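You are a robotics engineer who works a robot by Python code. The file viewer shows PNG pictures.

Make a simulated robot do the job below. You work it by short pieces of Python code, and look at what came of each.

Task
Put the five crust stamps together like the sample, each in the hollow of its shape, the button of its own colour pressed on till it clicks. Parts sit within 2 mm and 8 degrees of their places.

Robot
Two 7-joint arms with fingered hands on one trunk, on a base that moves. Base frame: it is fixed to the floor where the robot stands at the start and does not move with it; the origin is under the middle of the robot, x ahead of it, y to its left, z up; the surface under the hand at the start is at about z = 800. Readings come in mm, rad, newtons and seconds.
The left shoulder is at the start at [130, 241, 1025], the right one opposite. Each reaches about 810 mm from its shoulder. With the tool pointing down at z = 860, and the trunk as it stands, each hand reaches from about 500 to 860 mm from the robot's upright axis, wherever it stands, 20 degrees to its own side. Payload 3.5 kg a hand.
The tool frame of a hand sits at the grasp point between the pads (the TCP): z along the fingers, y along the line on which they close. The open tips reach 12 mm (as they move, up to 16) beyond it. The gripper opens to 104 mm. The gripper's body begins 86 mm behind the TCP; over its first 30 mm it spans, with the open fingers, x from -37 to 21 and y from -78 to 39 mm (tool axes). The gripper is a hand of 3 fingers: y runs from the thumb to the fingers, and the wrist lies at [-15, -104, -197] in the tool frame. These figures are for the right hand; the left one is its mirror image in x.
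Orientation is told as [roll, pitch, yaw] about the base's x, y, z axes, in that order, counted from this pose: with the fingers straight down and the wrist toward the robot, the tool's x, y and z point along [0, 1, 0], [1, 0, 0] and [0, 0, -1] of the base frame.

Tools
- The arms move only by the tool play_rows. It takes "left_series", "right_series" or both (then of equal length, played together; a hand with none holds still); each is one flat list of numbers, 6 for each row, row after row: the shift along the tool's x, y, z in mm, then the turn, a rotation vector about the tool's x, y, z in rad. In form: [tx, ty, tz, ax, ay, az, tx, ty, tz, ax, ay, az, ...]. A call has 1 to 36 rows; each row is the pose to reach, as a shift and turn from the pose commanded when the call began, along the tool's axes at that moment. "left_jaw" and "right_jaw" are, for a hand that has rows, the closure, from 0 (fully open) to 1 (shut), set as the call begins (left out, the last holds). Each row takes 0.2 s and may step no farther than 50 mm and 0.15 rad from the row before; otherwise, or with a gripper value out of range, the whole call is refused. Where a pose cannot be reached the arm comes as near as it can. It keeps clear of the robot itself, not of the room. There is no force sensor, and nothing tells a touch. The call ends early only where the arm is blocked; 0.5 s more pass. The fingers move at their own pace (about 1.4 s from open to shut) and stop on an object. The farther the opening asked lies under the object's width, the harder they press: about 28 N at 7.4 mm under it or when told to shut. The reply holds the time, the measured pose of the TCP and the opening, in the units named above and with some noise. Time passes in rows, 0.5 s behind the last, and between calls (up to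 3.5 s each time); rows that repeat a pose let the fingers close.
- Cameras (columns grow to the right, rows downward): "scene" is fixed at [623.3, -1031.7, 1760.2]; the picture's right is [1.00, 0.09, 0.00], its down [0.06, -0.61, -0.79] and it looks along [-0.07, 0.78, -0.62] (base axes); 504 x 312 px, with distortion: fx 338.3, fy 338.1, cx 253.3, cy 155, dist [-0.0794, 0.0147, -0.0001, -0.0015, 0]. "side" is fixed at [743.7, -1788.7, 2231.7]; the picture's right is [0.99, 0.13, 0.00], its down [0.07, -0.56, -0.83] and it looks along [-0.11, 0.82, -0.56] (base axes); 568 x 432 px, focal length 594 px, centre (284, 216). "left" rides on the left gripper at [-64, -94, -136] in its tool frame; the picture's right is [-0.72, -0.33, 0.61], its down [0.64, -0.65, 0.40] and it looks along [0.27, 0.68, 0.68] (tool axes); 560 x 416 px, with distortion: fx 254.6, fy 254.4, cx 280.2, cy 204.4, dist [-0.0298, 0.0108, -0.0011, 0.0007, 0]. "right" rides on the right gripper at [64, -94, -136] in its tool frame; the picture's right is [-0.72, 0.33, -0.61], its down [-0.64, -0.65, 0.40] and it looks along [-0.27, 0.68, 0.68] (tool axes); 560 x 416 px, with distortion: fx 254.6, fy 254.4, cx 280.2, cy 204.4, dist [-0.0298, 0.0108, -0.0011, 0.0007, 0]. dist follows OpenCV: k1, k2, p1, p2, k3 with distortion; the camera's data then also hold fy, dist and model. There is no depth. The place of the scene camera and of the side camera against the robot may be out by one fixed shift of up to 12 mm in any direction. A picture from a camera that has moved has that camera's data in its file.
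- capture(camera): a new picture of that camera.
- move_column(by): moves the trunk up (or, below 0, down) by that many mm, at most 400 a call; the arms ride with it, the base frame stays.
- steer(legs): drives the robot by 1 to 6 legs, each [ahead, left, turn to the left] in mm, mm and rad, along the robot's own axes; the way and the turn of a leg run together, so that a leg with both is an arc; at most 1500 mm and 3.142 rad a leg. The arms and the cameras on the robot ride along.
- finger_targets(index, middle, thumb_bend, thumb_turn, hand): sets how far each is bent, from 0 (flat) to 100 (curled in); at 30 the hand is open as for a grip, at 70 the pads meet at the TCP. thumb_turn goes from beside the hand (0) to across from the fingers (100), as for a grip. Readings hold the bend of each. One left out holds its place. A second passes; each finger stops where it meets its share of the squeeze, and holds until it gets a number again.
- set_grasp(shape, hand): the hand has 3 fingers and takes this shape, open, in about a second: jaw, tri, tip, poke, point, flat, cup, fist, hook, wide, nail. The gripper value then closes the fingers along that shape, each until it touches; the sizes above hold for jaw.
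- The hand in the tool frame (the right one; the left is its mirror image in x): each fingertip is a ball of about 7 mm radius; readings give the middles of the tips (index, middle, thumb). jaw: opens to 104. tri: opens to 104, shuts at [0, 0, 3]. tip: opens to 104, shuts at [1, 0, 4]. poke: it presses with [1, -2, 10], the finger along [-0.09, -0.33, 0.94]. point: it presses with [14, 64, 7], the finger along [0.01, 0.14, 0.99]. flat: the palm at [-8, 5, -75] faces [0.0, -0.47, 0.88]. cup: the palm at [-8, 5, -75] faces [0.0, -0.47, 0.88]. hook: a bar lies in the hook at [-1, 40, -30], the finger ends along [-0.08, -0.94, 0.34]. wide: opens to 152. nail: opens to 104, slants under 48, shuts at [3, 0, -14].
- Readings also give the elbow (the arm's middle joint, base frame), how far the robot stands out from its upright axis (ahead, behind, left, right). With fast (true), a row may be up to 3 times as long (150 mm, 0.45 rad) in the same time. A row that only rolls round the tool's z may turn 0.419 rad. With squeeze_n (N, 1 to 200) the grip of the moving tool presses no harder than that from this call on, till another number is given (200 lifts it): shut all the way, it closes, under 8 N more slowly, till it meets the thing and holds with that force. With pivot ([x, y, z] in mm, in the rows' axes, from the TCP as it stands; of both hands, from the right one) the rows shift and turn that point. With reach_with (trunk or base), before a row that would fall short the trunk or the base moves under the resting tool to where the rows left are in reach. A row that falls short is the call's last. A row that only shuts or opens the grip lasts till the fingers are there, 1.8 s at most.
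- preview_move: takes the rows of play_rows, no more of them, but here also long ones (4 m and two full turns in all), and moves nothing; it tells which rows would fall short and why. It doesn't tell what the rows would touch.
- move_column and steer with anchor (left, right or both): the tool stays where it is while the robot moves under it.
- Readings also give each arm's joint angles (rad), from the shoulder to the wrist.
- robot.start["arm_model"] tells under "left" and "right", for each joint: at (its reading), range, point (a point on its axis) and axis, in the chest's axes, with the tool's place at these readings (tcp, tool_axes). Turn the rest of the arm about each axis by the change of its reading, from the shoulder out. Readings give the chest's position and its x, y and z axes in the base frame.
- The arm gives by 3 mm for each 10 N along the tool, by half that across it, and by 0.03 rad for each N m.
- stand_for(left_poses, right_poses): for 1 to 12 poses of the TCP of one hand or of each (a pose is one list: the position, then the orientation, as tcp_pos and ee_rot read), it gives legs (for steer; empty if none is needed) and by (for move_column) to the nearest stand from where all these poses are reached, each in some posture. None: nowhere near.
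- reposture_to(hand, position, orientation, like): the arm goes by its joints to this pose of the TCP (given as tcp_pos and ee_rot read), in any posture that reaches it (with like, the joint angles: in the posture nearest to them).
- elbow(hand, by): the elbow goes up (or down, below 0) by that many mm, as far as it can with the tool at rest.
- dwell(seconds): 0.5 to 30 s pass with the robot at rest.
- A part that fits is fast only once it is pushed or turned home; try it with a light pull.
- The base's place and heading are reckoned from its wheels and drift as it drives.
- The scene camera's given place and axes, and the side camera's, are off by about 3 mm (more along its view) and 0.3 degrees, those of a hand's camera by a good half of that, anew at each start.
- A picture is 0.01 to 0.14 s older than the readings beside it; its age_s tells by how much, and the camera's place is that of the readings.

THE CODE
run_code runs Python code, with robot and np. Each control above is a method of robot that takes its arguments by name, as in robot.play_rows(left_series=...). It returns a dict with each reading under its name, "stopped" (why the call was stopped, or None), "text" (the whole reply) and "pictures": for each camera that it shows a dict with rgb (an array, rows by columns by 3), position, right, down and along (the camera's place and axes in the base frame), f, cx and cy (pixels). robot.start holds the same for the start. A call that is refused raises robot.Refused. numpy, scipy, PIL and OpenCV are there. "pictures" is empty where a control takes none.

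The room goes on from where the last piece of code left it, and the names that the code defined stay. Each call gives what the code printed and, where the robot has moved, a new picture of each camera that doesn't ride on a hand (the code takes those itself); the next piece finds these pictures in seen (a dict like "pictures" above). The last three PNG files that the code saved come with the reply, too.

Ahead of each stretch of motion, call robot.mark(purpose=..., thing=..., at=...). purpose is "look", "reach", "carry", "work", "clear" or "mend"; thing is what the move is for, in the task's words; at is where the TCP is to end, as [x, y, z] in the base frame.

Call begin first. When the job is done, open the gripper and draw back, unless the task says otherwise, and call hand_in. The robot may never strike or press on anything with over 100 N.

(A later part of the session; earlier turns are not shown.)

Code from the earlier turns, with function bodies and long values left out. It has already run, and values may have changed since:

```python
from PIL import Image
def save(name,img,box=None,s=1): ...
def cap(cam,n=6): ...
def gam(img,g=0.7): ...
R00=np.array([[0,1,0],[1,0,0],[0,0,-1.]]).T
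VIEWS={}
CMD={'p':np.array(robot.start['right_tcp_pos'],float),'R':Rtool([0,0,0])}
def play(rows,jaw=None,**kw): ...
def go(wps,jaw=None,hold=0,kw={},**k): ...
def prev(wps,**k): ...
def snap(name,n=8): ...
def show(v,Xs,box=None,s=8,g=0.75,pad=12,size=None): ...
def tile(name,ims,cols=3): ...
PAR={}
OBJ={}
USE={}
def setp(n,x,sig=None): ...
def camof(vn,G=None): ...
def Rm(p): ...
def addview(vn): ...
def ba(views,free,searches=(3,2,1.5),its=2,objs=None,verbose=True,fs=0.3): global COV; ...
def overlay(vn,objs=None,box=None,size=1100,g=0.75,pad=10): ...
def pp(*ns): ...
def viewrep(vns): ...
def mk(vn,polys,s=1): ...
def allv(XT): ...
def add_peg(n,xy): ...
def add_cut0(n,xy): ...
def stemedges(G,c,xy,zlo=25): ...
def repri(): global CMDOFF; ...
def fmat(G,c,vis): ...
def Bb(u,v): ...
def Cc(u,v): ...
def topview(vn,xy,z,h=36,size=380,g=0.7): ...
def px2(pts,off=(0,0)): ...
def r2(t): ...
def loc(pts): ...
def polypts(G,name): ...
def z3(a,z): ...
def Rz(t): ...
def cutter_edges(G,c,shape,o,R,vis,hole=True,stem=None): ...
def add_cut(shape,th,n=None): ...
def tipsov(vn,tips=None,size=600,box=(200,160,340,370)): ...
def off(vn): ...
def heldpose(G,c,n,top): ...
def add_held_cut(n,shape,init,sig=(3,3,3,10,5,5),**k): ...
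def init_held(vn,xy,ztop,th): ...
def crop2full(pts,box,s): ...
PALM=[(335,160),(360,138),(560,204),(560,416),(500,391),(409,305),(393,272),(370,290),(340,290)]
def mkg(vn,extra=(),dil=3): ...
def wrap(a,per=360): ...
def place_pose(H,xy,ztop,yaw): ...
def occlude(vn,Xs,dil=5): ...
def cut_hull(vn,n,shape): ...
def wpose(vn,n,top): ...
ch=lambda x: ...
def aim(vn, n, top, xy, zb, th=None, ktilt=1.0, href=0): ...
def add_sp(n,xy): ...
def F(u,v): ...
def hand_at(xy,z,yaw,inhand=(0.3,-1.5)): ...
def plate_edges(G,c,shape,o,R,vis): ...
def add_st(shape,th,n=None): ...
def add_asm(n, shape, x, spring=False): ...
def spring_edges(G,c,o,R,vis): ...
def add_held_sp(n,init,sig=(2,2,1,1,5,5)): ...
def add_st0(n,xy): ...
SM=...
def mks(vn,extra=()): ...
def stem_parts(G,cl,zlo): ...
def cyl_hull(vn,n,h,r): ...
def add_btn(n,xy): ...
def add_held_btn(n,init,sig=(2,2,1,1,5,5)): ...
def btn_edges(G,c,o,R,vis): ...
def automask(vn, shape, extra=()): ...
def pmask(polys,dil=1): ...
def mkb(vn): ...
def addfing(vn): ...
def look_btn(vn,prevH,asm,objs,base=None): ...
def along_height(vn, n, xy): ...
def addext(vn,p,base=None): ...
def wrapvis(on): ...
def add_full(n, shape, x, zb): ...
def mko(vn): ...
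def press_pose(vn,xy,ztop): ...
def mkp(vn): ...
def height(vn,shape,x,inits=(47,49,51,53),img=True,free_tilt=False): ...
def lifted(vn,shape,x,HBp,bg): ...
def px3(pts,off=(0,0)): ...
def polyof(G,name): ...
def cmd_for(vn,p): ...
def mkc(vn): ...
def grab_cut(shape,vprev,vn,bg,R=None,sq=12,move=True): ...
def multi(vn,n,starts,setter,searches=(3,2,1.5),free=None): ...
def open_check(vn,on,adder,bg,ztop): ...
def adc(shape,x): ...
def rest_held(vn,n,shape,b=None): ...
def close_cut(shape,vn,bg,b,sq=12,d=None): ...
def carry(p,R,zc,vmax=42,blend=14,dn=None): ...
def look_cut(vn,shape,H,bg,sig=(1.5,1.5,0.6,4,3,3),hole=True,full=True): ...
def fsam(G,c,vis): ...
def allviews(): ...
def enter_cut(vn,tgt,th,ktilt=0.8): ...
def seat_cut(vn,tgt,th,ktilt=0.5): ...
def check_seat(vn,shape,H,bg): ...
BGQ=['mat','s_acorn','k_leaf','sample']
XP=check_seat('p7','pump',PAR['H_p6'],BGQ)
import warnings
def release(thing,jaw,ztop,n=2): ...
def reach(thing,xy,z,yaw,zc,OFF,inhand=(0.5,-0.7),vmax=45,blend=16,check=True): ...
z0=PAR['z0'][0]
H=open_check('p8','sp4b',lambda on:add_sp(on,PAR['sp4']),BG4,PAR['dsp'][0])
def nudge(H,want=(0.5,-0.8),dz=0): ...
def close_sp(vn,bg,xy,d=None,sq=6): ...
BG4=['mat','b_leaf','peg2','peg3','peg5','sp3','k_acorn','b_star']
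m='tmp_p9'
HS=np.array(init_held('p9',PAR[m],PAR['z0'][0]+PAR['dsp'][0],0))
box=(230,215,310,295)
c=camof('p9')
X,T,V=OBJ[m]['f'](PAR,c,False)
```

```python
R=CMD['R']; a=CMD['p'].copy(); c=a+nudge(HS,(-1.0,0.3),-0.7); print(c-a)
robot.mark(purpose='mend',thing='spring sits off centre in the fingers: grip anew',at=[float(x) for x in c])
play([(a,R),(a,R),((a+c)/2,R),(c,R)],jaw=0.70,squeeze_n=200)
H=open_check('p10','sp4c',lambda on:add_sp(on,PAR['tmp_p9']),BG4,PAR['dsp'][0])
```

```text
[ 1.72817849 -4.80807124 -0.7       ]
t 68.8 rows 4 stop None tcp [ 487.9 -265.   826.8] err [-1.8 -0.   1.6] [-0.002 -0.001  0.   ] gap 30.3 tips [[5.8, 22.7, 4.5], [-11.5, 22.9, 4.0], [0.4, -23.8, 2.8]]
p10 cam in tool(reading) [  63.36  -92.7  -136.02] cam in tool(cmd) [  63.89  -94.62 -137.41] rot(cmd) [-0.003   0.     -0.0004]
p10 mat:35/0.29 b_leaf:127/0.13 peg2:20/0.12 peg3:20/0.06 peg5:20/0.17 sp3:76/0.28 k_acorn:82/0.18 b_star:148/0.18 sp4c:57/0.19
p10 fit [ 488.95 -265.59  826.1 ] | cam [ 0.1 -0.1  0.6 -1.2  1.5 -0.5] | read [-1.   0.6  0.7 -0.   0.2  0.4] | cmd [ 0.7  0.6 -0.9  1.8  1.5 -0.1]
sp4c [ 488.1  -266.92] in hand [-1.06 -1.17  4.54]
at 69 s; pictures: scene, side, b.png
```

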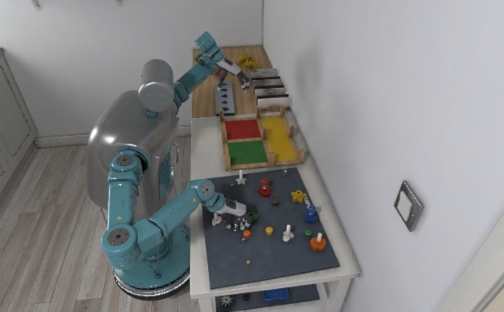

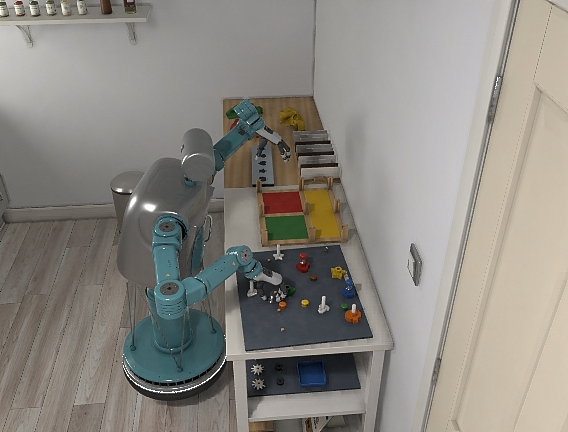

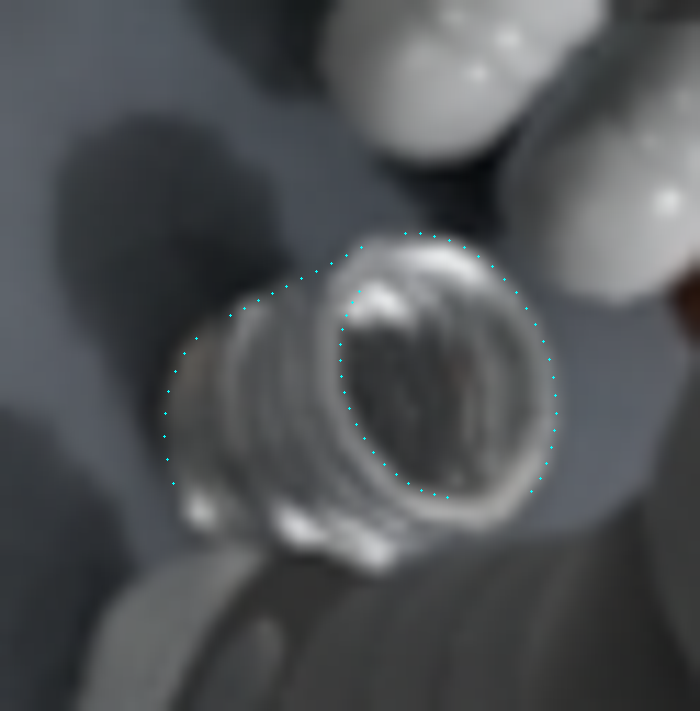

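```python
def close_sp(vn,bg,xy,d=None,sq=6):
    if d is not None and np.linalg.norm(d)>0.6: play([(CMD['p']+d,CMD['R'])])
    play([(CMD['p'],CMD['R'])],jaw=1.0,squeeze_n=sq)
    v=snap(vn); v['contact']=True; addview(vn); VIEWS[vn]['mask']=pmask([PALM,[(u,w-1) for u,w in SM],[(285,203),(305,178),(345,150),(345,210)]]); m='tmp_'+vn; USE[vn]=list(bg)+[m]; add_sp(m,xy)
    ba([vn],lambda k:k=='v:'+vn,objs=bg,searches=(4,3,2,1.5),verbose=False)
    multi(vn,m,[np.array(xy)+[dx,dy] for dx in(-2,0,2) for dy in(-4,-2,0,2)],lambda s:add_sp(m,s),searches=(2,1.5))
    H=np.array(init_held(vn,PAR[m],PAR['z0'][0]+PAR['dsp'][0],0)); print('in hand',np.round(H,2)); viewrep([vn])
    Image.fromarray(overlay(vn,[m],size=600,pad=14)).save('c.png'); return H
HS=close_sp('p11',BG4,PAR['sp4c'],nudge(H,(-1.0,0.6)))
```

```text
t 69.4 rows 1 stop None tcp [ 489.  -266.8  826.2] err [-0.9 -0.1  1. ] [-0.004 -0.002  0.   ] gap 30.3 tips [[5.8, 22.7, 4.5], [-11.5, 22.9, 4.0], [0.4, -23.8, 2.8]]
t 70.7 rows 1 stop None tcp [ 488.9 -266.7  826.1] err [-1.   0.   0.9] [-0.004 -0.002  0.   ] gap 12.3 tips [[5.8, 12.3, 3.5], [-10.5, 6.5, 4.2], [-0.2, -17.6, 3.5]]
p11 cam in tool(reading) [  64.11  -93.33 -136.95] cam in tool(cmd) [  64.84  -94.5  -137.51] rot(cmd) [-0.003  -0.0001  0.0006]
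20.7 (37, 0.29832184244843307) [ 487.59 -265.9 ]
20.2 (35, 0.3671939784306579) [ 487.36 -265.99]
19.9 (26, 0.16254148412364058) [ 487.85 -265.96]
in hand [ -1.18   1.34   4.62 -10.04   0.     0.  ]
p11 fit [ 488.99 -267.03  826.02] | cam [ 0.3  0.7  0.8 -0.6  1.3  0. ] | read [-0.1  0.3  0.1 -1.4 -0.3 -0.2] | cmd [ 0.9  0.3 -0.8  2.4  1.4 -0.6]
at 71 s; pictures: scene, side, c.png
```

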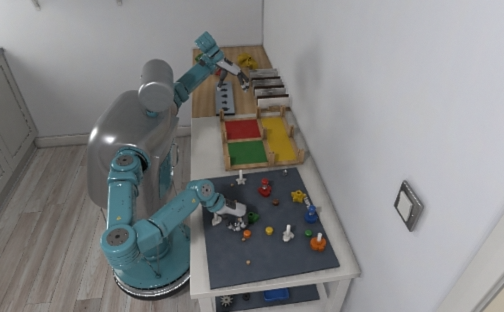

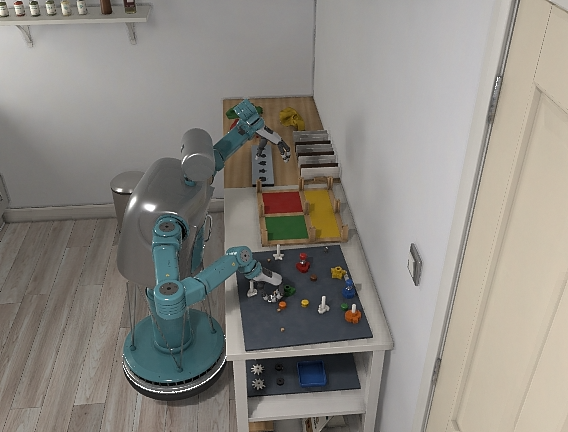

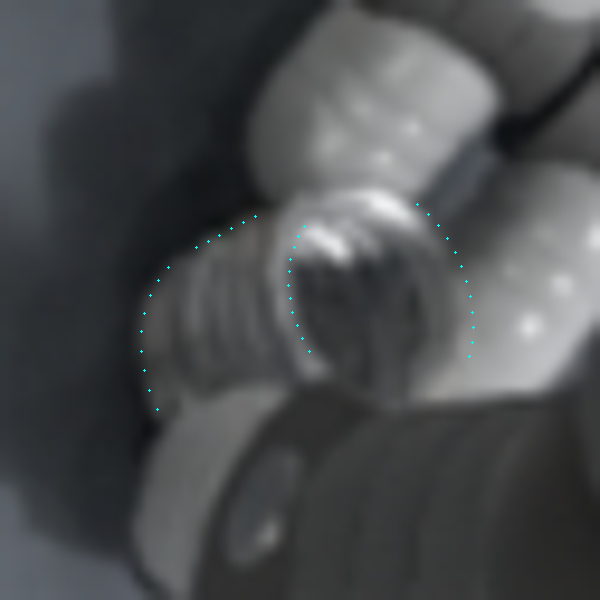

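```python
def look_sp(vn,shape,H,bg,x):
    v=snap(vn); addview(vn); VIEWS[vn]['mask']=pmask([PALM,[(u,w-1) for u,w in SM if w>250 or u>290]+[(330,215),(345,150)],]); n='H_'+vn; a='a_'+shape
    VIEWS[vn]['mask']=pmask([PALM,[(u,w-1) for u,w in SM],[(285,203),(305,178),(345,150),(345,210)]])&~pmask([[(250,236),(290,232),(287,256),(250,256)]])
    add_held_sp(n,H,sig=(1,1,0.5,1,3,3)); occlude(vn,cyl_hull(vn,n,PAR['dsp'][0],9)); addfing(vn); add_asm(a,shape,x)
    USE[vn]=list(bg)+[n,a]
    ba([vn],lambda k:k=='v:'+vn,objs=bg,searches=(5,4,3,2),verbose=False)
    multi(vn,a,[np.array(x)+[dx,dy,0] for dx,dy in((0,0),(1.5,0),(-1.5,0),(0,1.5),(0,-1.5))],lambda s: PAR.__setitem__(a,np.array(s,float)))
    multi(vn,n,[np.array(H)+[dx,dy,0,0,0,0] for dx,dy in((0,0),(1.2,0),(-1.2,0),(0,1.2),(0,-1.2))],lambda s: PAR.__setitem__(n,np.array(s,float)),searches=(2,1.5))
    ba([vn],lambda k:k in('v:'+vn,n,a,a+'_t'),searches=(1.5,1.5)); pp(n,a,a+'_t'); viewrep([vn])
    o,R,th=wpose(vn,n,PAR['dsp'][0]); print('bottom',np.round(o,2),'top',np.round(o+R[:,2]*18,2),'over mat %.1f'%(o[2]-PAR['z0'][0]))
    Image.fromarray(overlay(vn,[n,a],size=1000,pad=8)).save('b.png')
z0=PAR['z0'][0]; OFF=np.array([-1.3,-0.2,0.8])
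p,R=place_pose(HS,XP[:2],z0+PAR['dst'][0]+4+PAR['dsp'][0],0)
robot.mark(purpose='carry',thing='spring onto the pumpkin stamp',at=[float(p[0]),float(p[1]),855.])
assert 'every row' in prev([(CMD['p']+[0,0,75],CMD['R']),(p+[0,0,14],R),(p-[0,0,35],R)])['text']
carry(p-OFF,R,902)
look_sp('p12','pump',HS,BGQ,XP)
```

```text
every row is in reach
right fingertips at the last pose, as now bent (base frame): [[790.0, -309.0, 851.0], [786.0, -326.0, 851.0], [760.0, -315.0, 852.0]]
t 73.4 rows 11 stop None tcp [ 778.7 -314.   891.3] err [-1.3  0.1  2.5] [0.002 0.002 0.002] gap 10.6 tips [[6.9, 11.5, 3.5], [-10.3, 8.6, 3.9], [-0.3, -15.9, 3.0]]
p12 cam in tool(reading) [  63.86  -93.94 -135.38] cam in tool(cmd) [  63.55  -95.14 -138.24] rot(cmd) [0.0049 0.0054 0.0054]
92.1 (121, 0.13131507286595856) [ 776.2  -312.23  -67.33]
92.1 (122, 0.13288042682837592) [ 776.2  -312.23  -67.34]
92.0 (122, 0.13328006982321366) [ 776.21 -312.23  -67.31]
23.4 (44, 0.3578343640539394) [ -1.9    1.07   4.55 -10.04  -1.46   0.77]
20.5 (39, 0.3152787342249197) [ -1.28   1.87   4.5  -10.04   0.37   0.39]
19.5 (44, 0.4420801722947148) [ -1.36   0.34   4.7  -10.04   0.6    0.45]
p12 mat:25/0.43 s_acorn:20/0.20 k_leaf:79/0.28 sample:177/0.32 H_p12:42/0.27 a_pump:121/0.12
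  H_p12 [ -1.84   1.06   4.57 -10.04  -1.65   0.78] +-[0.41 0.29 0.46 1.   1.36 1.83]
  a_pump [ 776.26 -312.22  -67.3 ] +-[0.11 0.12 0.72]
  a_pump_t [-0.12 -0.06] +-[0.29 0.21]
p12 fit [ 778.97 -314.09  890.32] | cam [-0.5  0.7 -0.1  1.8  0.8  4.1] | read [-0.3  0.1  1.  -1.1 -2.7  0.6] | cmd [ 1.1 -0.1 -1.6 -3.1 -4.7 -1.4]
bottom [ 776.81 -313.52  876.56] top [ 777.14 -313.06  894.55] over mat 64.3
at 73 s; pictures: scene, side, b.png
```

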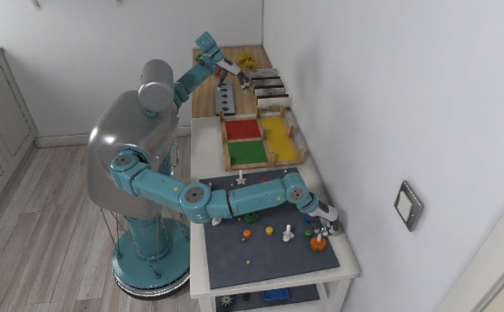

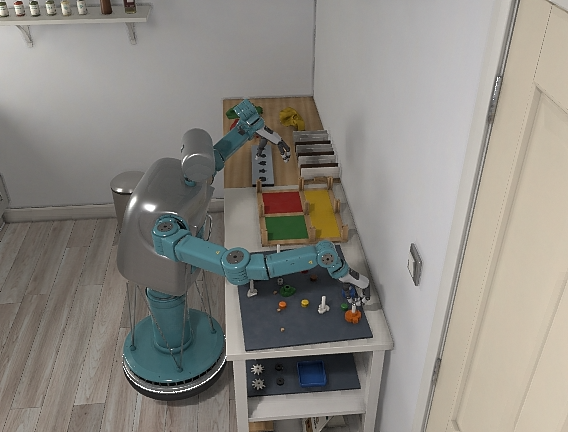

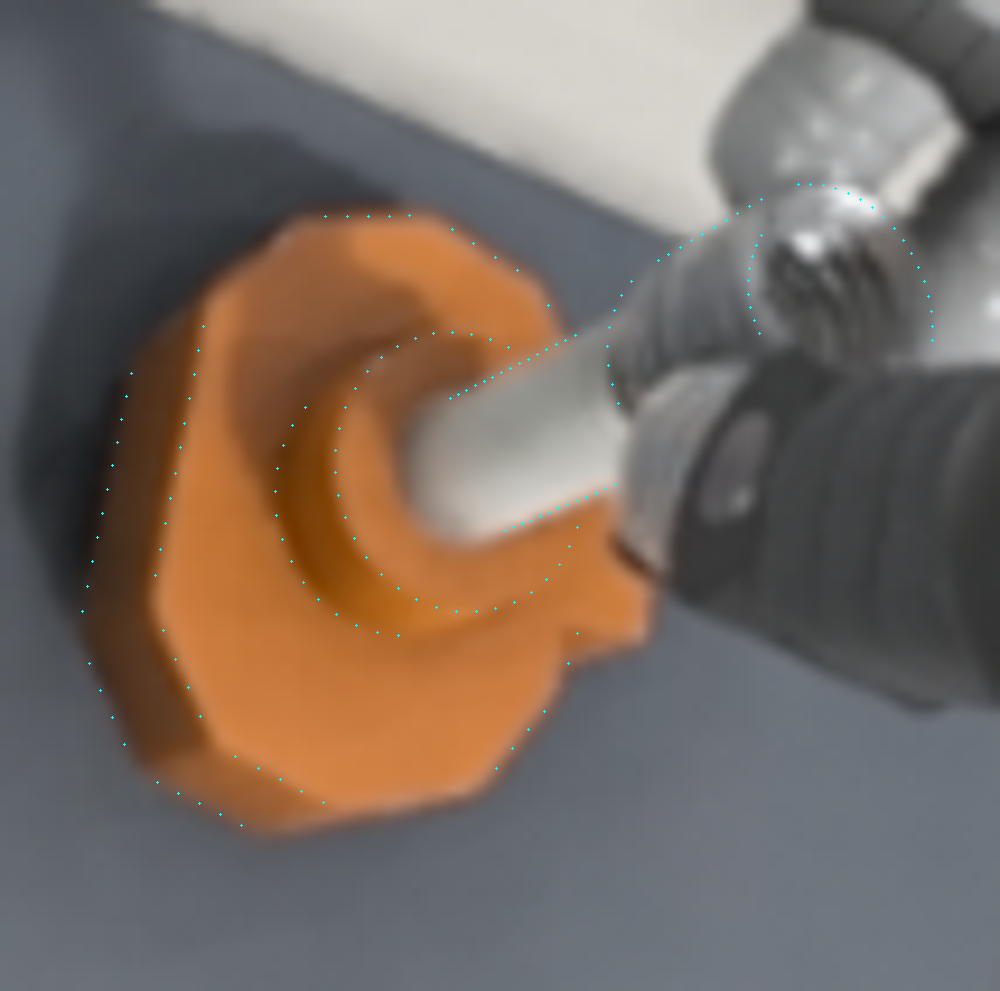

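```python
def drop_sp(vn,tgt,drift=(0,0)):
    z0=PAR['z0'][0]; n='H_'+vn
    p1,R1=aim(vn,n,PAR['dsp'][0],tgt,z0+60.5,None,0.0,5); p2,_=aim(vn,n,PAR['dsp'][0],tgt,z0+29,None,0.0,5); p2=p2-[*drift,0]
    play([(p1,R1)]+[(p1+(p2-p1)*u,R1) for u in (0.1,0.3,0.6,0.87,1)])
    v=cap('right',5); save('a.png',gam(v['rgb'],0.7),(180,200,330,340),6)
drop_sp('p12',(776.1,-312.25),(0.7,0))
```

```text
t 75.1 rows 6 stop None tcp [ 776.  -314.9  855.5] err [-2.5 -1.9  2. ] [0.002 0.001 0.002] gap 10.8 tips [[5.7, 10.2, 3.9], [-10.3, 8.6, 3.9], [-0.3, -15.9, 3.0]]
at 75 s; pictures: scene, side, a.png
```

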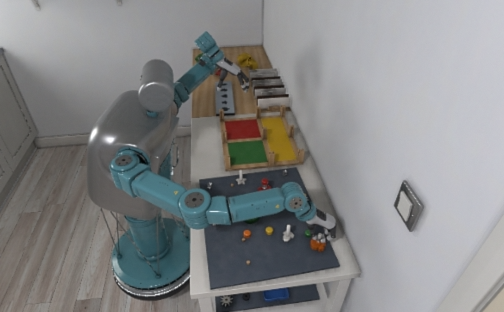

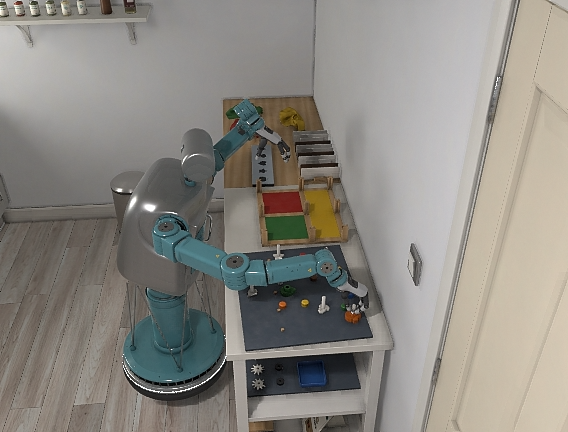

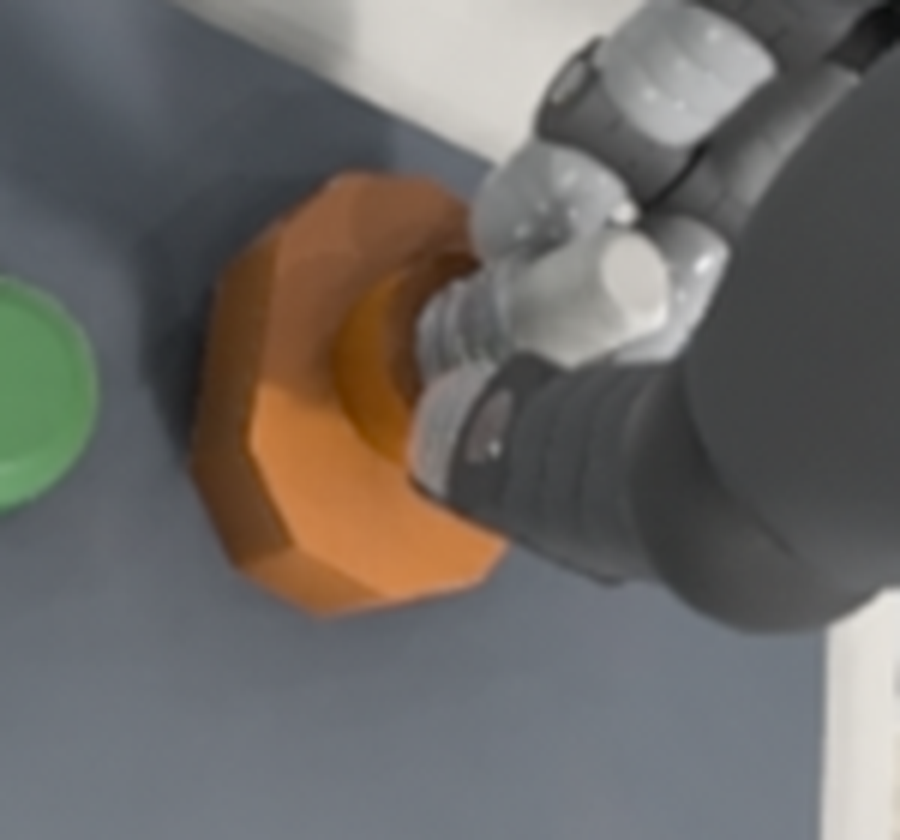

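```python
z0=PAR['z0'][0]
release('spring on the pumpkin stamp',0.60,900)
reach('orange button',PAR['k_pump'],z0+13.2,0,903,np.array([-0.2,-0.6,0.2]),inhand=(0.5,-0.3))
BG5=['mat','b_leaf','k_star','s_acorn','peg3','sp3','k_acorn','b_star','sample','k_leaf']
H=open_check('p13','k_pumpb',lambda on:add_btn(on,PAR['k_pump']),BG5,PAR['dbt'][0])
```

```text
t 76.7 rows 2 stop None tcp [ 776.  -314.8  855.5] err [-2.5 -1.8  2. ] [-0.     0.002  0.002] gap 41.5 tips [[6.1, 26.8, 4.1], [-11.3, 27.8, 3.8], [-0.4, -28.4, 2.7]]
every row is in reach
right fingertips at the last pose, as now bent (base frame): [[559.0, -284.0, 822.0], [560.0, -301.0, 822.0], [503.0, -290.0, 823.0]]
t 79.2 rows 10 stop None tcp [ 532.2 -290.6  826.5] err [-0.4 -1.1  1.2] [-0.     0.001  0.002] gap 41.4 tips [[6.1, 26.8, 4.1], [-11.3, 27.8, 3.8], [-0.4, -28.4, 2.7]]
p13 cam in tool(reading) [  64.09  -93.71 -136.71] cam in tool(cmd) [  62.76  -94.14 -138.01] rot(cmd) [0.0046 0.0013 0.0036]
p13 mat:35/0.31 b_leaf:119/0.18 k_star:65/0.11 s_acorn:81/0.22 peg3:20/0.08 sp3:76/0.37 k_acorn:80/0.12 b_star:44/0.14 sample:103/0.51 k_leaf:82/0.21 k_pumpb:63/0.14
p13 fit [ 531.9  -289.54  826.51] | cam [ 0.7 -0.2  0.4  1.   0.8 -0.1] | read [ 0.3 -1.1 -0.  -3.6  0.5 -1.7] | cmd [ 0.7  0.1 -1.2 -3.6 -0.5 -3.7]
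k_pumpb [ 532.93 -290.18] in hand [ 1.02 -0.64  1.73]
at 79 s; pictures: scene, side, b.png
```

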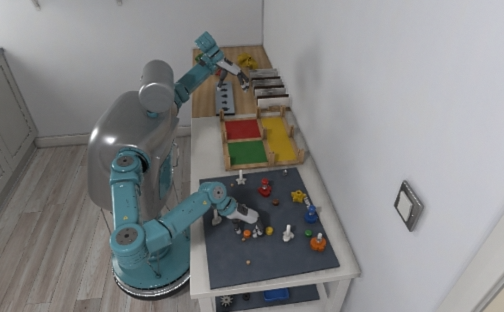

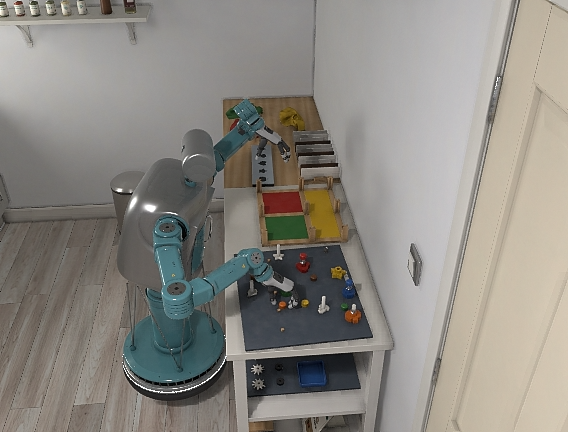

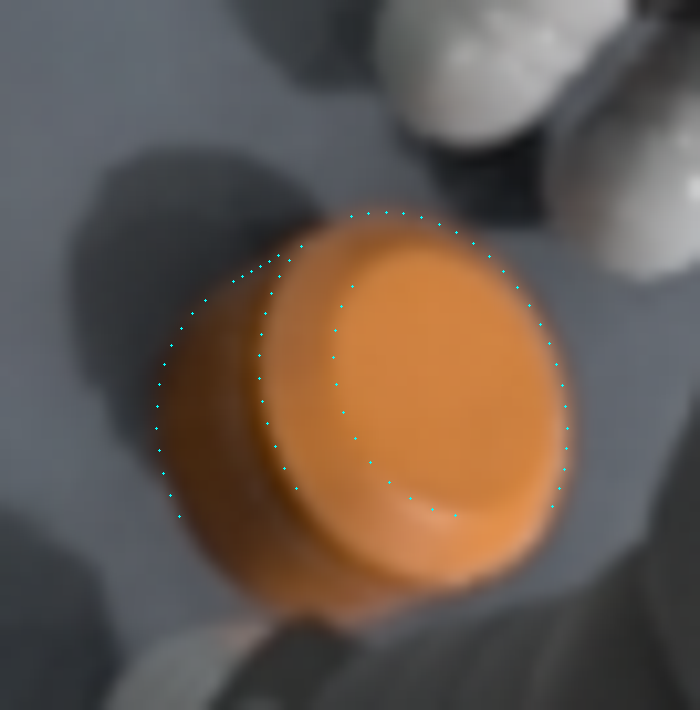

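```python
def close_btn(vn,bg,xy,d=None,sq=12):
    if d is not None and np.linalg.norm(d)>0.7: play([(CMD['p']+d,CMD['R'])])
    play([(CMD['p'],CMD['R'])],jaw=1.0,squeeze_n=sq)
    v=snap(vn); v['contact']=True; addview(vn); mkb(vn); addfing(vn); m='tmp_'+vn; v['nomask']=[m]; USE[vn]=list(bg)+[m]; add_btn(m,xy)
    ba([vn],lambda k:k=='v:'+vn,objs=bg,searches=(4,3,2,1.5),verbose=False)
    multi(vn,m,[np.array(xy)+[dx,dy] for dx in(-2,0,2) for dy in(-4,-2,0,2)],lambda s:add_btn(m,s),searches=(2,1.5))
    H=np.array(init_held(vn,PAR[m],PAR['z0'][0]+PAR['dbt'][0],0)); print('in hand',np.round(H,2)); viewrep([vn])
    Image.fromarray(overlay(vn,[m],size=600,pad=14)).save('c.png'); return H
def look_b(vn,shape,H,bg,x):
    v=snap(vn); addview(vn); mkb(vn); n='H_'+vn; a='a2_'+shape
    add_held_btn(n,H,sig=(1,1,0.5,1,2.5,2.5)); occlude(vn,cyl_hull(vn,n,PAR['dbt'][0],12.6)); addfing(vn); add_asm(a,shape,x,spring=True)
    USE[vn]=list(bg)+[n,a]
    ba([vn],lambda k:k=='v:'+vn,objs=bg,searches=(5,4,3,2),verbose=False)
    multi(vn,a,[np.array(x)+[dx,dy,0] for dx,dy in((0,0),(2,0),(-2,0),(0,2),(0,-2))],lambda s: PAR.__setitem__(a,np.array(s,float)))
    multi(vn,n,[np.array(H)+[dx,dy,0,0,0,0] for dx,dy in((0,0),(1.2,0),(-1.2,0),(0,1.2),(0,-1.2))],lambda s: PAR.__setitem__(n,np.array(s,float)),searches=(2,1.5))
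    ba([vn],lambda k:k in('v:'+vn,n,a),searches=(1.5,1.5)); pp(n,a); viewrep([vn])
    o,R,th=wpose(vn,n,PAR['dbt'][0]); print('bottom',np.round(o,2),'top',np.round(o+R[:,2]*16,2),'over mat %.1f'%(o[2]-PAR['z0'][0]))
    Image.fromarray(overlay(vn,[n,a],size=1000,pad=8)).save('b.png')
HB=close_btn('p14',BG5,PAR['k_pumpb'],nudge(H,(1.0,-0.3),-1.2))
assert -3.5<HB[1]<2.5
z0=PAR['z0'][0]; OFF=np.array([-1.2,0,1.2])
p,R=place_pose(HB,(775.5,-312.8),z0+PAR['dst'][0]+4+PAR['dbt'][0],0)
robot.mark(purpose='carry',thing='orange button onto the pumpkin stamp',at=[float(p[0]),float(p[1]),877.])
carry(p-OFF,R,902)
look_b('p15','pump',HB,BGQ,PAR['a_pump']+[-0.8,-0.6,0])
```

```text
t 79.7 rows 1 stop None tcp [ 533.4 -288.2  825.8] err [0.7 1.6 1.7] [-0.     0.001  0.002] gap 41.4 tips [[6.1, 26.8, 4.1], [-11.3, 27.8, 3.8], [-0.4, -28.4, 2.7]]
t 81.6 rows 1 stop None tcp [ 533.3 -288.2  825.8] err [0.6 1.6 1.7] [-0.     0.002  0.002] gap 16.1 tips [[6.6, 14.1, 3.3], [-11.6, 14.6, 4.1], [-0.4, -17.9, 3.2]]
p14 cam in tool(reading) [  62.79  -95.05 -136.01] cam in tool(cmd) [  64.21  -94.26 -137.91] rot(cmd) [0.0036 0.0021 0.0041]
25.9 (48, 0.2716981298359528) [ 532.37 -291.  ]
25.8 (50, 0.22336188133835172) [ 532.36 -291.16]
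20.3 (50, 0.5102949121120204) [ 531.95 -290.99]
in hand [ 0.4  -1.54  2.48 -0.19  0.    0.  ]
p14 fit [ 531.97 -289.46  825.76] | cam [ 0.4  0.7 -0.2 -0.1  1.3  0.8] | read [ 1.3  1.3  0.  -3.7  1.2 -1.3] | cmd [ 0.7 -0.3 -1.7 -3.7 -0.8 -3.3]
t 84.1 rows 10 stop None tcp [ 775.8 -312.   887.1] err [-0.5 -0.7 -1. ] [0.002 0.004 0.002] gap 16.1 tips [[6.6, 14.1, 3.3], [-11.6, 14.6, 4.1], [-0.4, -17.9, 3.2]]
p15 cam in tool(reading) [  64.76  -93.52 -136.4 ] cam in tool(cmd) [  63.56  -93.6  -135.9 ] rot(cmd) [0.0045 0.0054 0.0042]
57.2 (87, 0.13967082373341916) [ 776.26 -312.32  -67.04]
57.0 (88, 0.14281082720214994) [ 776.27 -312.3   -67.02]
57.0 (88, 0.14830372504398137) [ 776.27 -312.3   -67.01]
26.8 (47, 0.28250765995724453) [ 0.54 -1.69  2.56 -0.19  0.14  1.75]
26.0 (49, 0.33311084146081654) [ 0.33 -1.87  2.45 -0.19  0.85  1.56]
25.9 (49, 0.21296746475468806) [ 0.44 -1.79  2.49 -0.19  0.66  1.6 ]
p15 mat:26/0.39 s_acorn:20/0.12 k_leaf:76/0.23 sample:173/0.33 H_p15:49/0.22 a2_pump:87/0.13
  H_p15 [ 0.44 -1.84  2.46 -0.19  0.82  1.63] +-[0.39 0.24 0.45 1.   1.01 1.29]
  a2_pump [ 776.28 -312.35  -67.04] +-[0.11 0.13 0.75]
p15 fit [ 776.27 -311.49  886.5 ] | cam [-0.   0.8  0.7  2.1  0.1  2.7] | read [-0.5 -0.5  0.6 -0.4 -1.3  0.5] | cmd [ 0.   0.2  1.6 -2.4 -5.3 -1.5]
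bottom [ 776.19 -313.07  873.02] top [ 776.73 -313.34  889.01] over mat 60.7
at 84 s; pictures: scene, side, c.png, b.png
```

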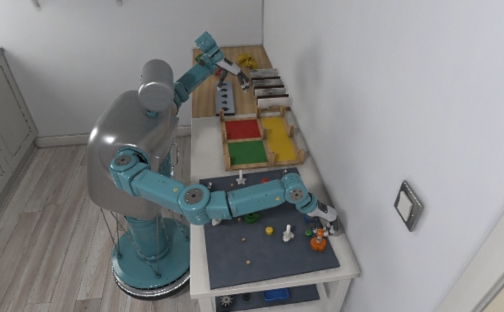

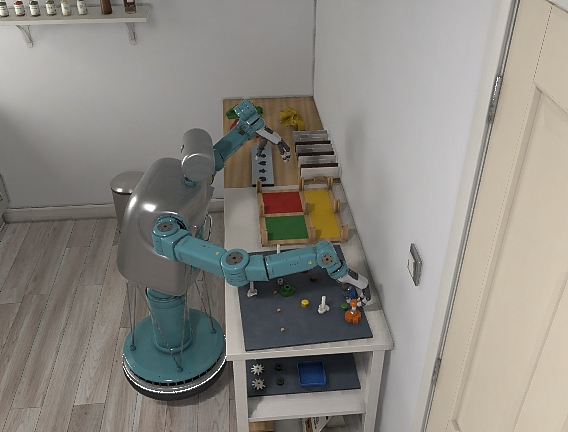

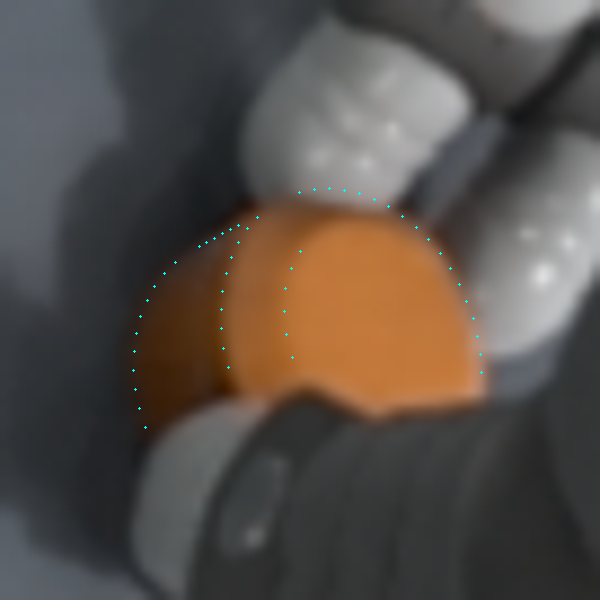

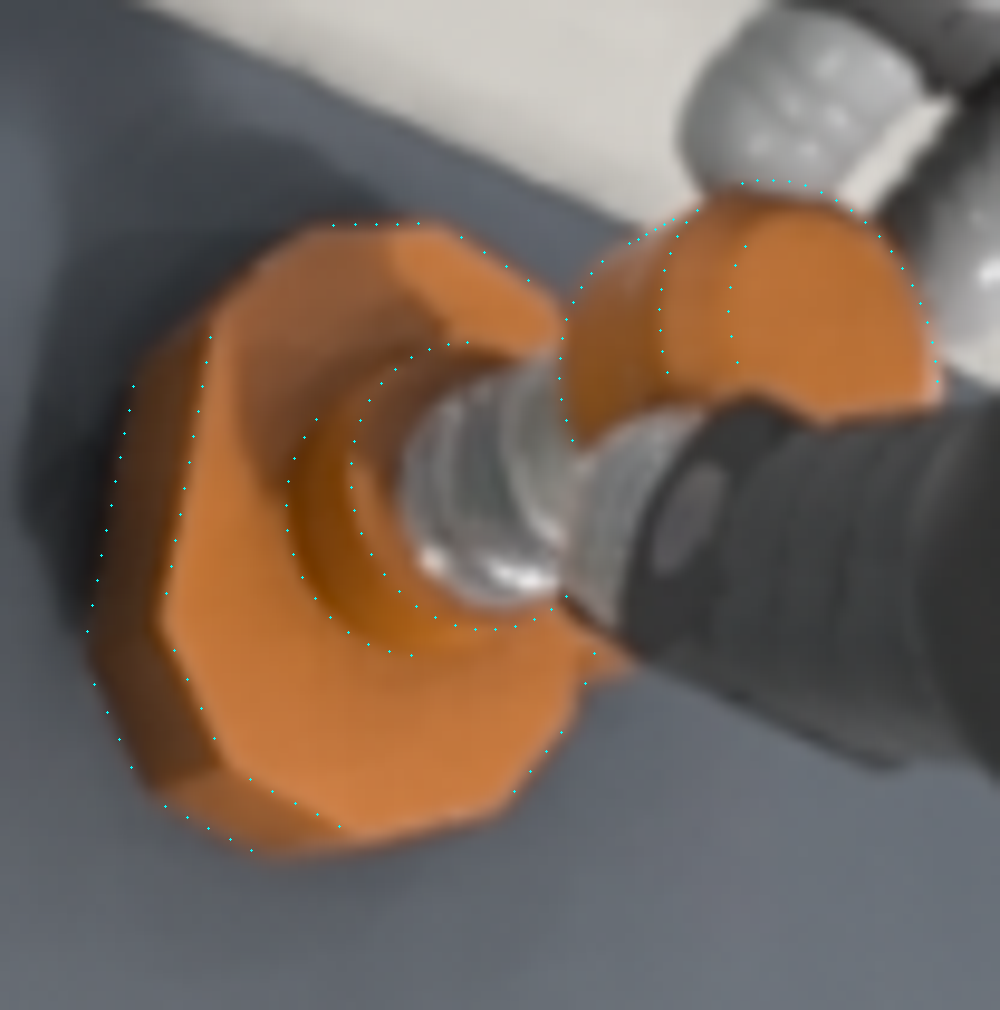

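```python
def put_btn(vn,tgt,zb=48,thing=''):
    z0=PAR['z0'][0]; n='H_'+vn; o,R,_=wpose(vn,n,PAR['dbt'][0]); h=min(61,o[2]-z0)
    p1,R1=aim(vn,n,PAR['dbt'][0],tgt,z0+h,None,0.0,9); p2,_=aim(vn,n,PAR['dbt'][0],tgt,z0+zb,None,0.0,9)
    robot.mark(purpose='work',thing=thing,at=[float(p2[0]),float(p2[1]),874.])
    play([(p1,R1)]+[(p1+(p2-p1)*u,R1) for u in (0.2,0.5,0.8,1)])
def look_on(vn,H,shape,bg):
    n,a2=look_btn(vn,H,('a2_'+shape,shape),bg); along_height(vn,n,PAR[a2][:2]); return n,a2
put_btn('p15',(776.2,-312.35),48,'press the orange button on the pumpkin stamp')
look_on('p16',PAR['H_p15'],'pump',BGQ)
```

```text
t 85.4 rows 5 stop None tcp [ 775.9 -310.9  877.4] err [-0.1 -0.5  2. ] [0.002 0.001 0.002] gap 16.1 tips [[6.6, 14.1, 3.3], [-11.6, 14.6, 4.1], [-0.4, -17.9, 3.2]]
p16 cam in tool(reading) [  64.76  -94.31 -135.88] cam in tool(cmd) [  63.79  -94.41 -138.13] rot(cmd) [0.0028 0.0018 0.0033]
p16 mat:25/0.24 s_acorn:19/0.15 k_leaf:73/0.26 sample:166/0.27 a2_pump_p16:80/0.14 H_p16:51/0.35
  H_p16 [ 0.72 -1.83  2.42 -0.19  1.23  1.82] +-[0.54 0.32 0.73 1.   0.91 1.27]
  a2_pump_p16 [ 776.12 -312.27  -67.14] +-[0.11 0.13 0.75]
p16 fit [ 775.46 -310.39  876.54] | cam [ 0.1  0.5  0.6  1.7 -0.9  2.5] | read [ 0.4 -0.5  0.9  1.  -1.7  1.2] | cmd [ 0.6 -0.  -1.2 -1.  -2.7 -0.8]
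button bottom [ 775.63662076 -311.86273894  863.02738842] height over mat 50.74 top [ 776.18871355 -312.22343895  879.01379167]
rim height on the stem axis 50.47 across [0.04 0.06]
at 85 s; pictures: scene, side, a.png
```

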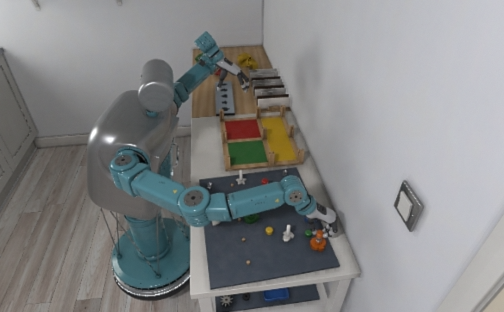

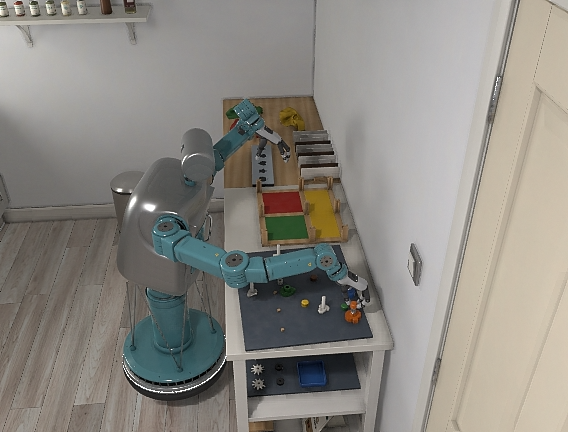

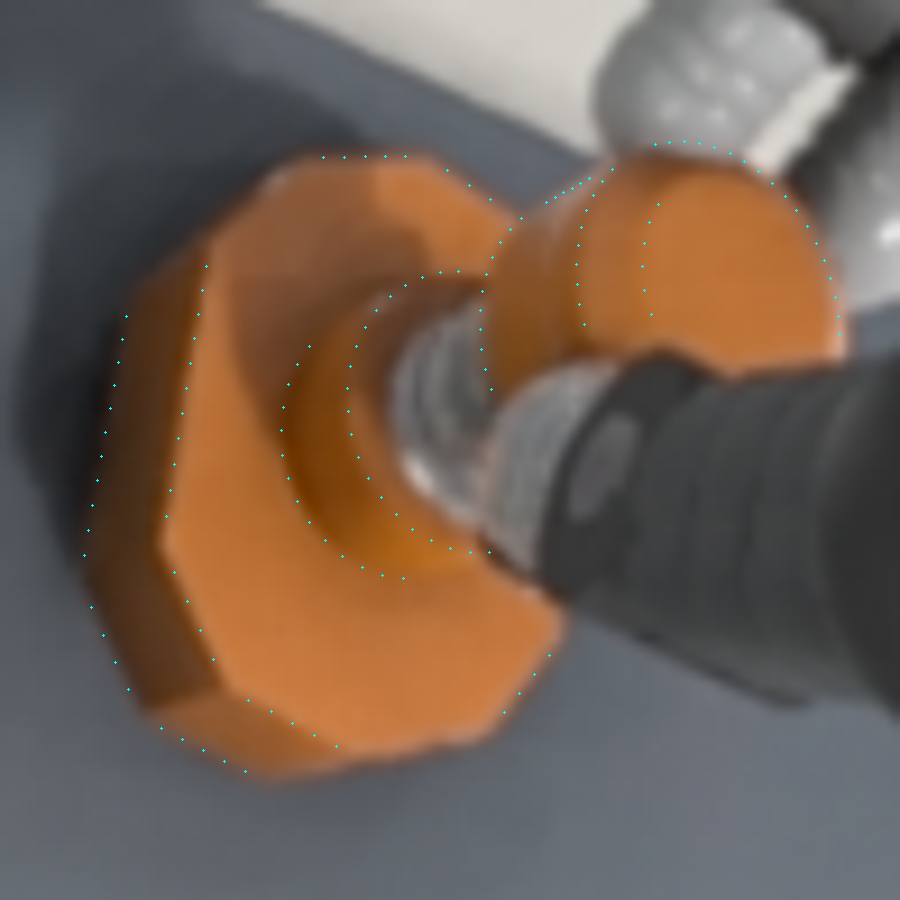

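```python
a=CMD['p'].copy(); R=CMD['R']
play([(a+[0,0,-d],R) for d in (2.5,5,5.5)],jaw=1.0,squeeze_n=20)
look_on('p17',PAR['H_p16'],'pump',BGQ)
```

```text
t 86.2 rows 3 stop None tcp [ 775.8 -308.7  875.8] err [-0.2  1.7  5.9] [ 0.004 -0.005  0.004] gap 15.9 tips [[5.7, 14.1, 3.5], [-11.0, 14.2, 3.4], [-0.4, -17.9, 3.2]]
p17 cam in tool(reading) [  63.33  -94.17 -136.82] cam in tool(cmd) [  64.09  -95.31 -142.53] rot(cmd) [ 0.0059 -0.0035  0.0074]
p17 mat:24/0.35 s_acorn:22/0.11 k_leaf:74/0.23 sample:164/0.33 a2_pump_p17:80/0.14 H_p17:51/0.29
  H_p17 [ 1.08 -2.63  2.77 -0.19  1.23  1.22] +-[0.55 0.33 0.72 1.   0.88 1.11]
  a2_pump_p17 [ 776.11 -312.25  -67.39] +-[0.11 0.13 0.75]
p17 fit [ 775.78 -309.92  874.63] | cam [-0.1  1.1  1.7  2.8 -0.1  4.2] | read [ 0.   1.2  1.2  0.9 -1.6  0.9] | cmd [ 0.2 -0.5 -4.8 -3.1  3.4 -3.1]
button bottom [ 776.57470224 -312.16372046  861.45871911] height over mat 49.17 top [ 776.8621298  -312.55696684  877.4513031 ]
rim height on the stem axis 49.91 across [0.13 0.19]
at 86 s; pictures: scene, side, a.png
```

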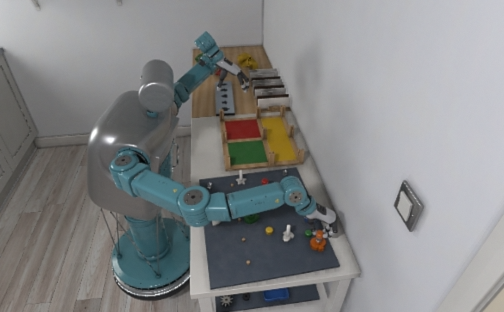

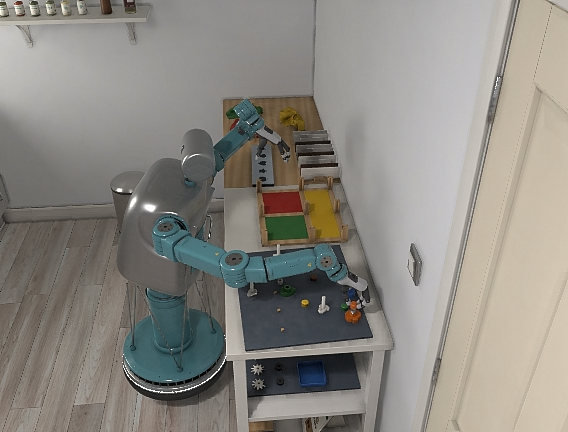

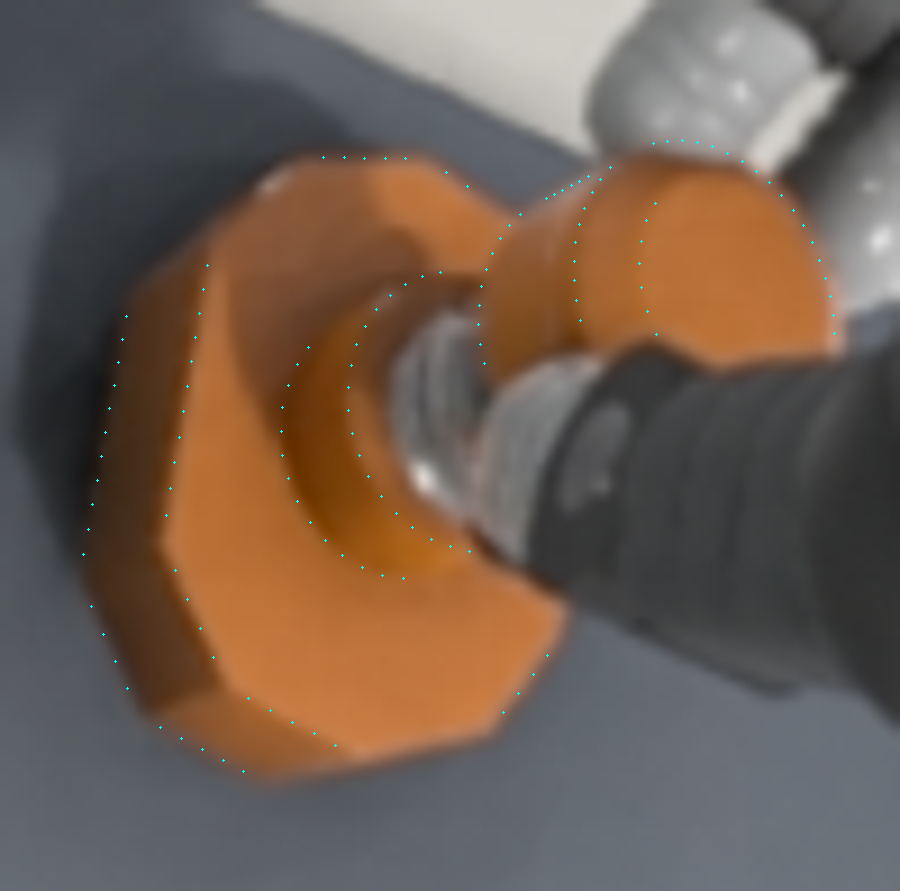

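```python
keep=PAR['sample'].copy(); ims=[]
for vn in ('p8','p13','p7','p12','p17'):
    if 'sample' not in USE[vn]: USE[vn].append('sample')
    setp('sample',keep,[3,3,0.3,4]); ba([vn],lambda k:k=='sample',objs=['sample'],searches=(2,1.5,1.2)); pp('sample')
    ims.append(overlay(vn,['sample'],size=430,pad=4))
setp('sample',keep,[3,3,0.3,4]); ba(['R0','p5','p6','p7','p8','p12','p13'],lambda k:k=='sample',objs=['sample'],searches=(2,1.5,1.2),verbose=False); pp('sample')
tile('a.png',ims)
save('b.png',gam(VIEWS['p8']['rgb'],0.7),(305,50,385,120),13)
```

```text
p8 sample:104/0.26
  sample [ 754.58 -199.53   22.9    47.88] +-[0.54 0.19 0.21 0.21]
p13 sample:108/0.37
  sample [ 755.45 -200.11   22.93   47.87] +-[0.46 0.16 0.19 0.21]
p7 sample:155/0.48
  sample [ 757.01 -199.81   23.01   48.22] +-[0.09 0.06 0.06 0.16]
p12 sample:176/0.26
  sample [ 757.08 -199.68   22.97   47.99] +-[0.09 0.07 0.07 0.21]
p17 sample:160/0.28
  sample [ 757.19 -199.65   23.05   47.87] +-[0.1  0.07 0.06 0.19]
  sample [ 757.09 -199.75   23.03   48.01] +-[0.04 0.03 0.03 0.08]
at 86 s; pictures: a.png, b.png
```

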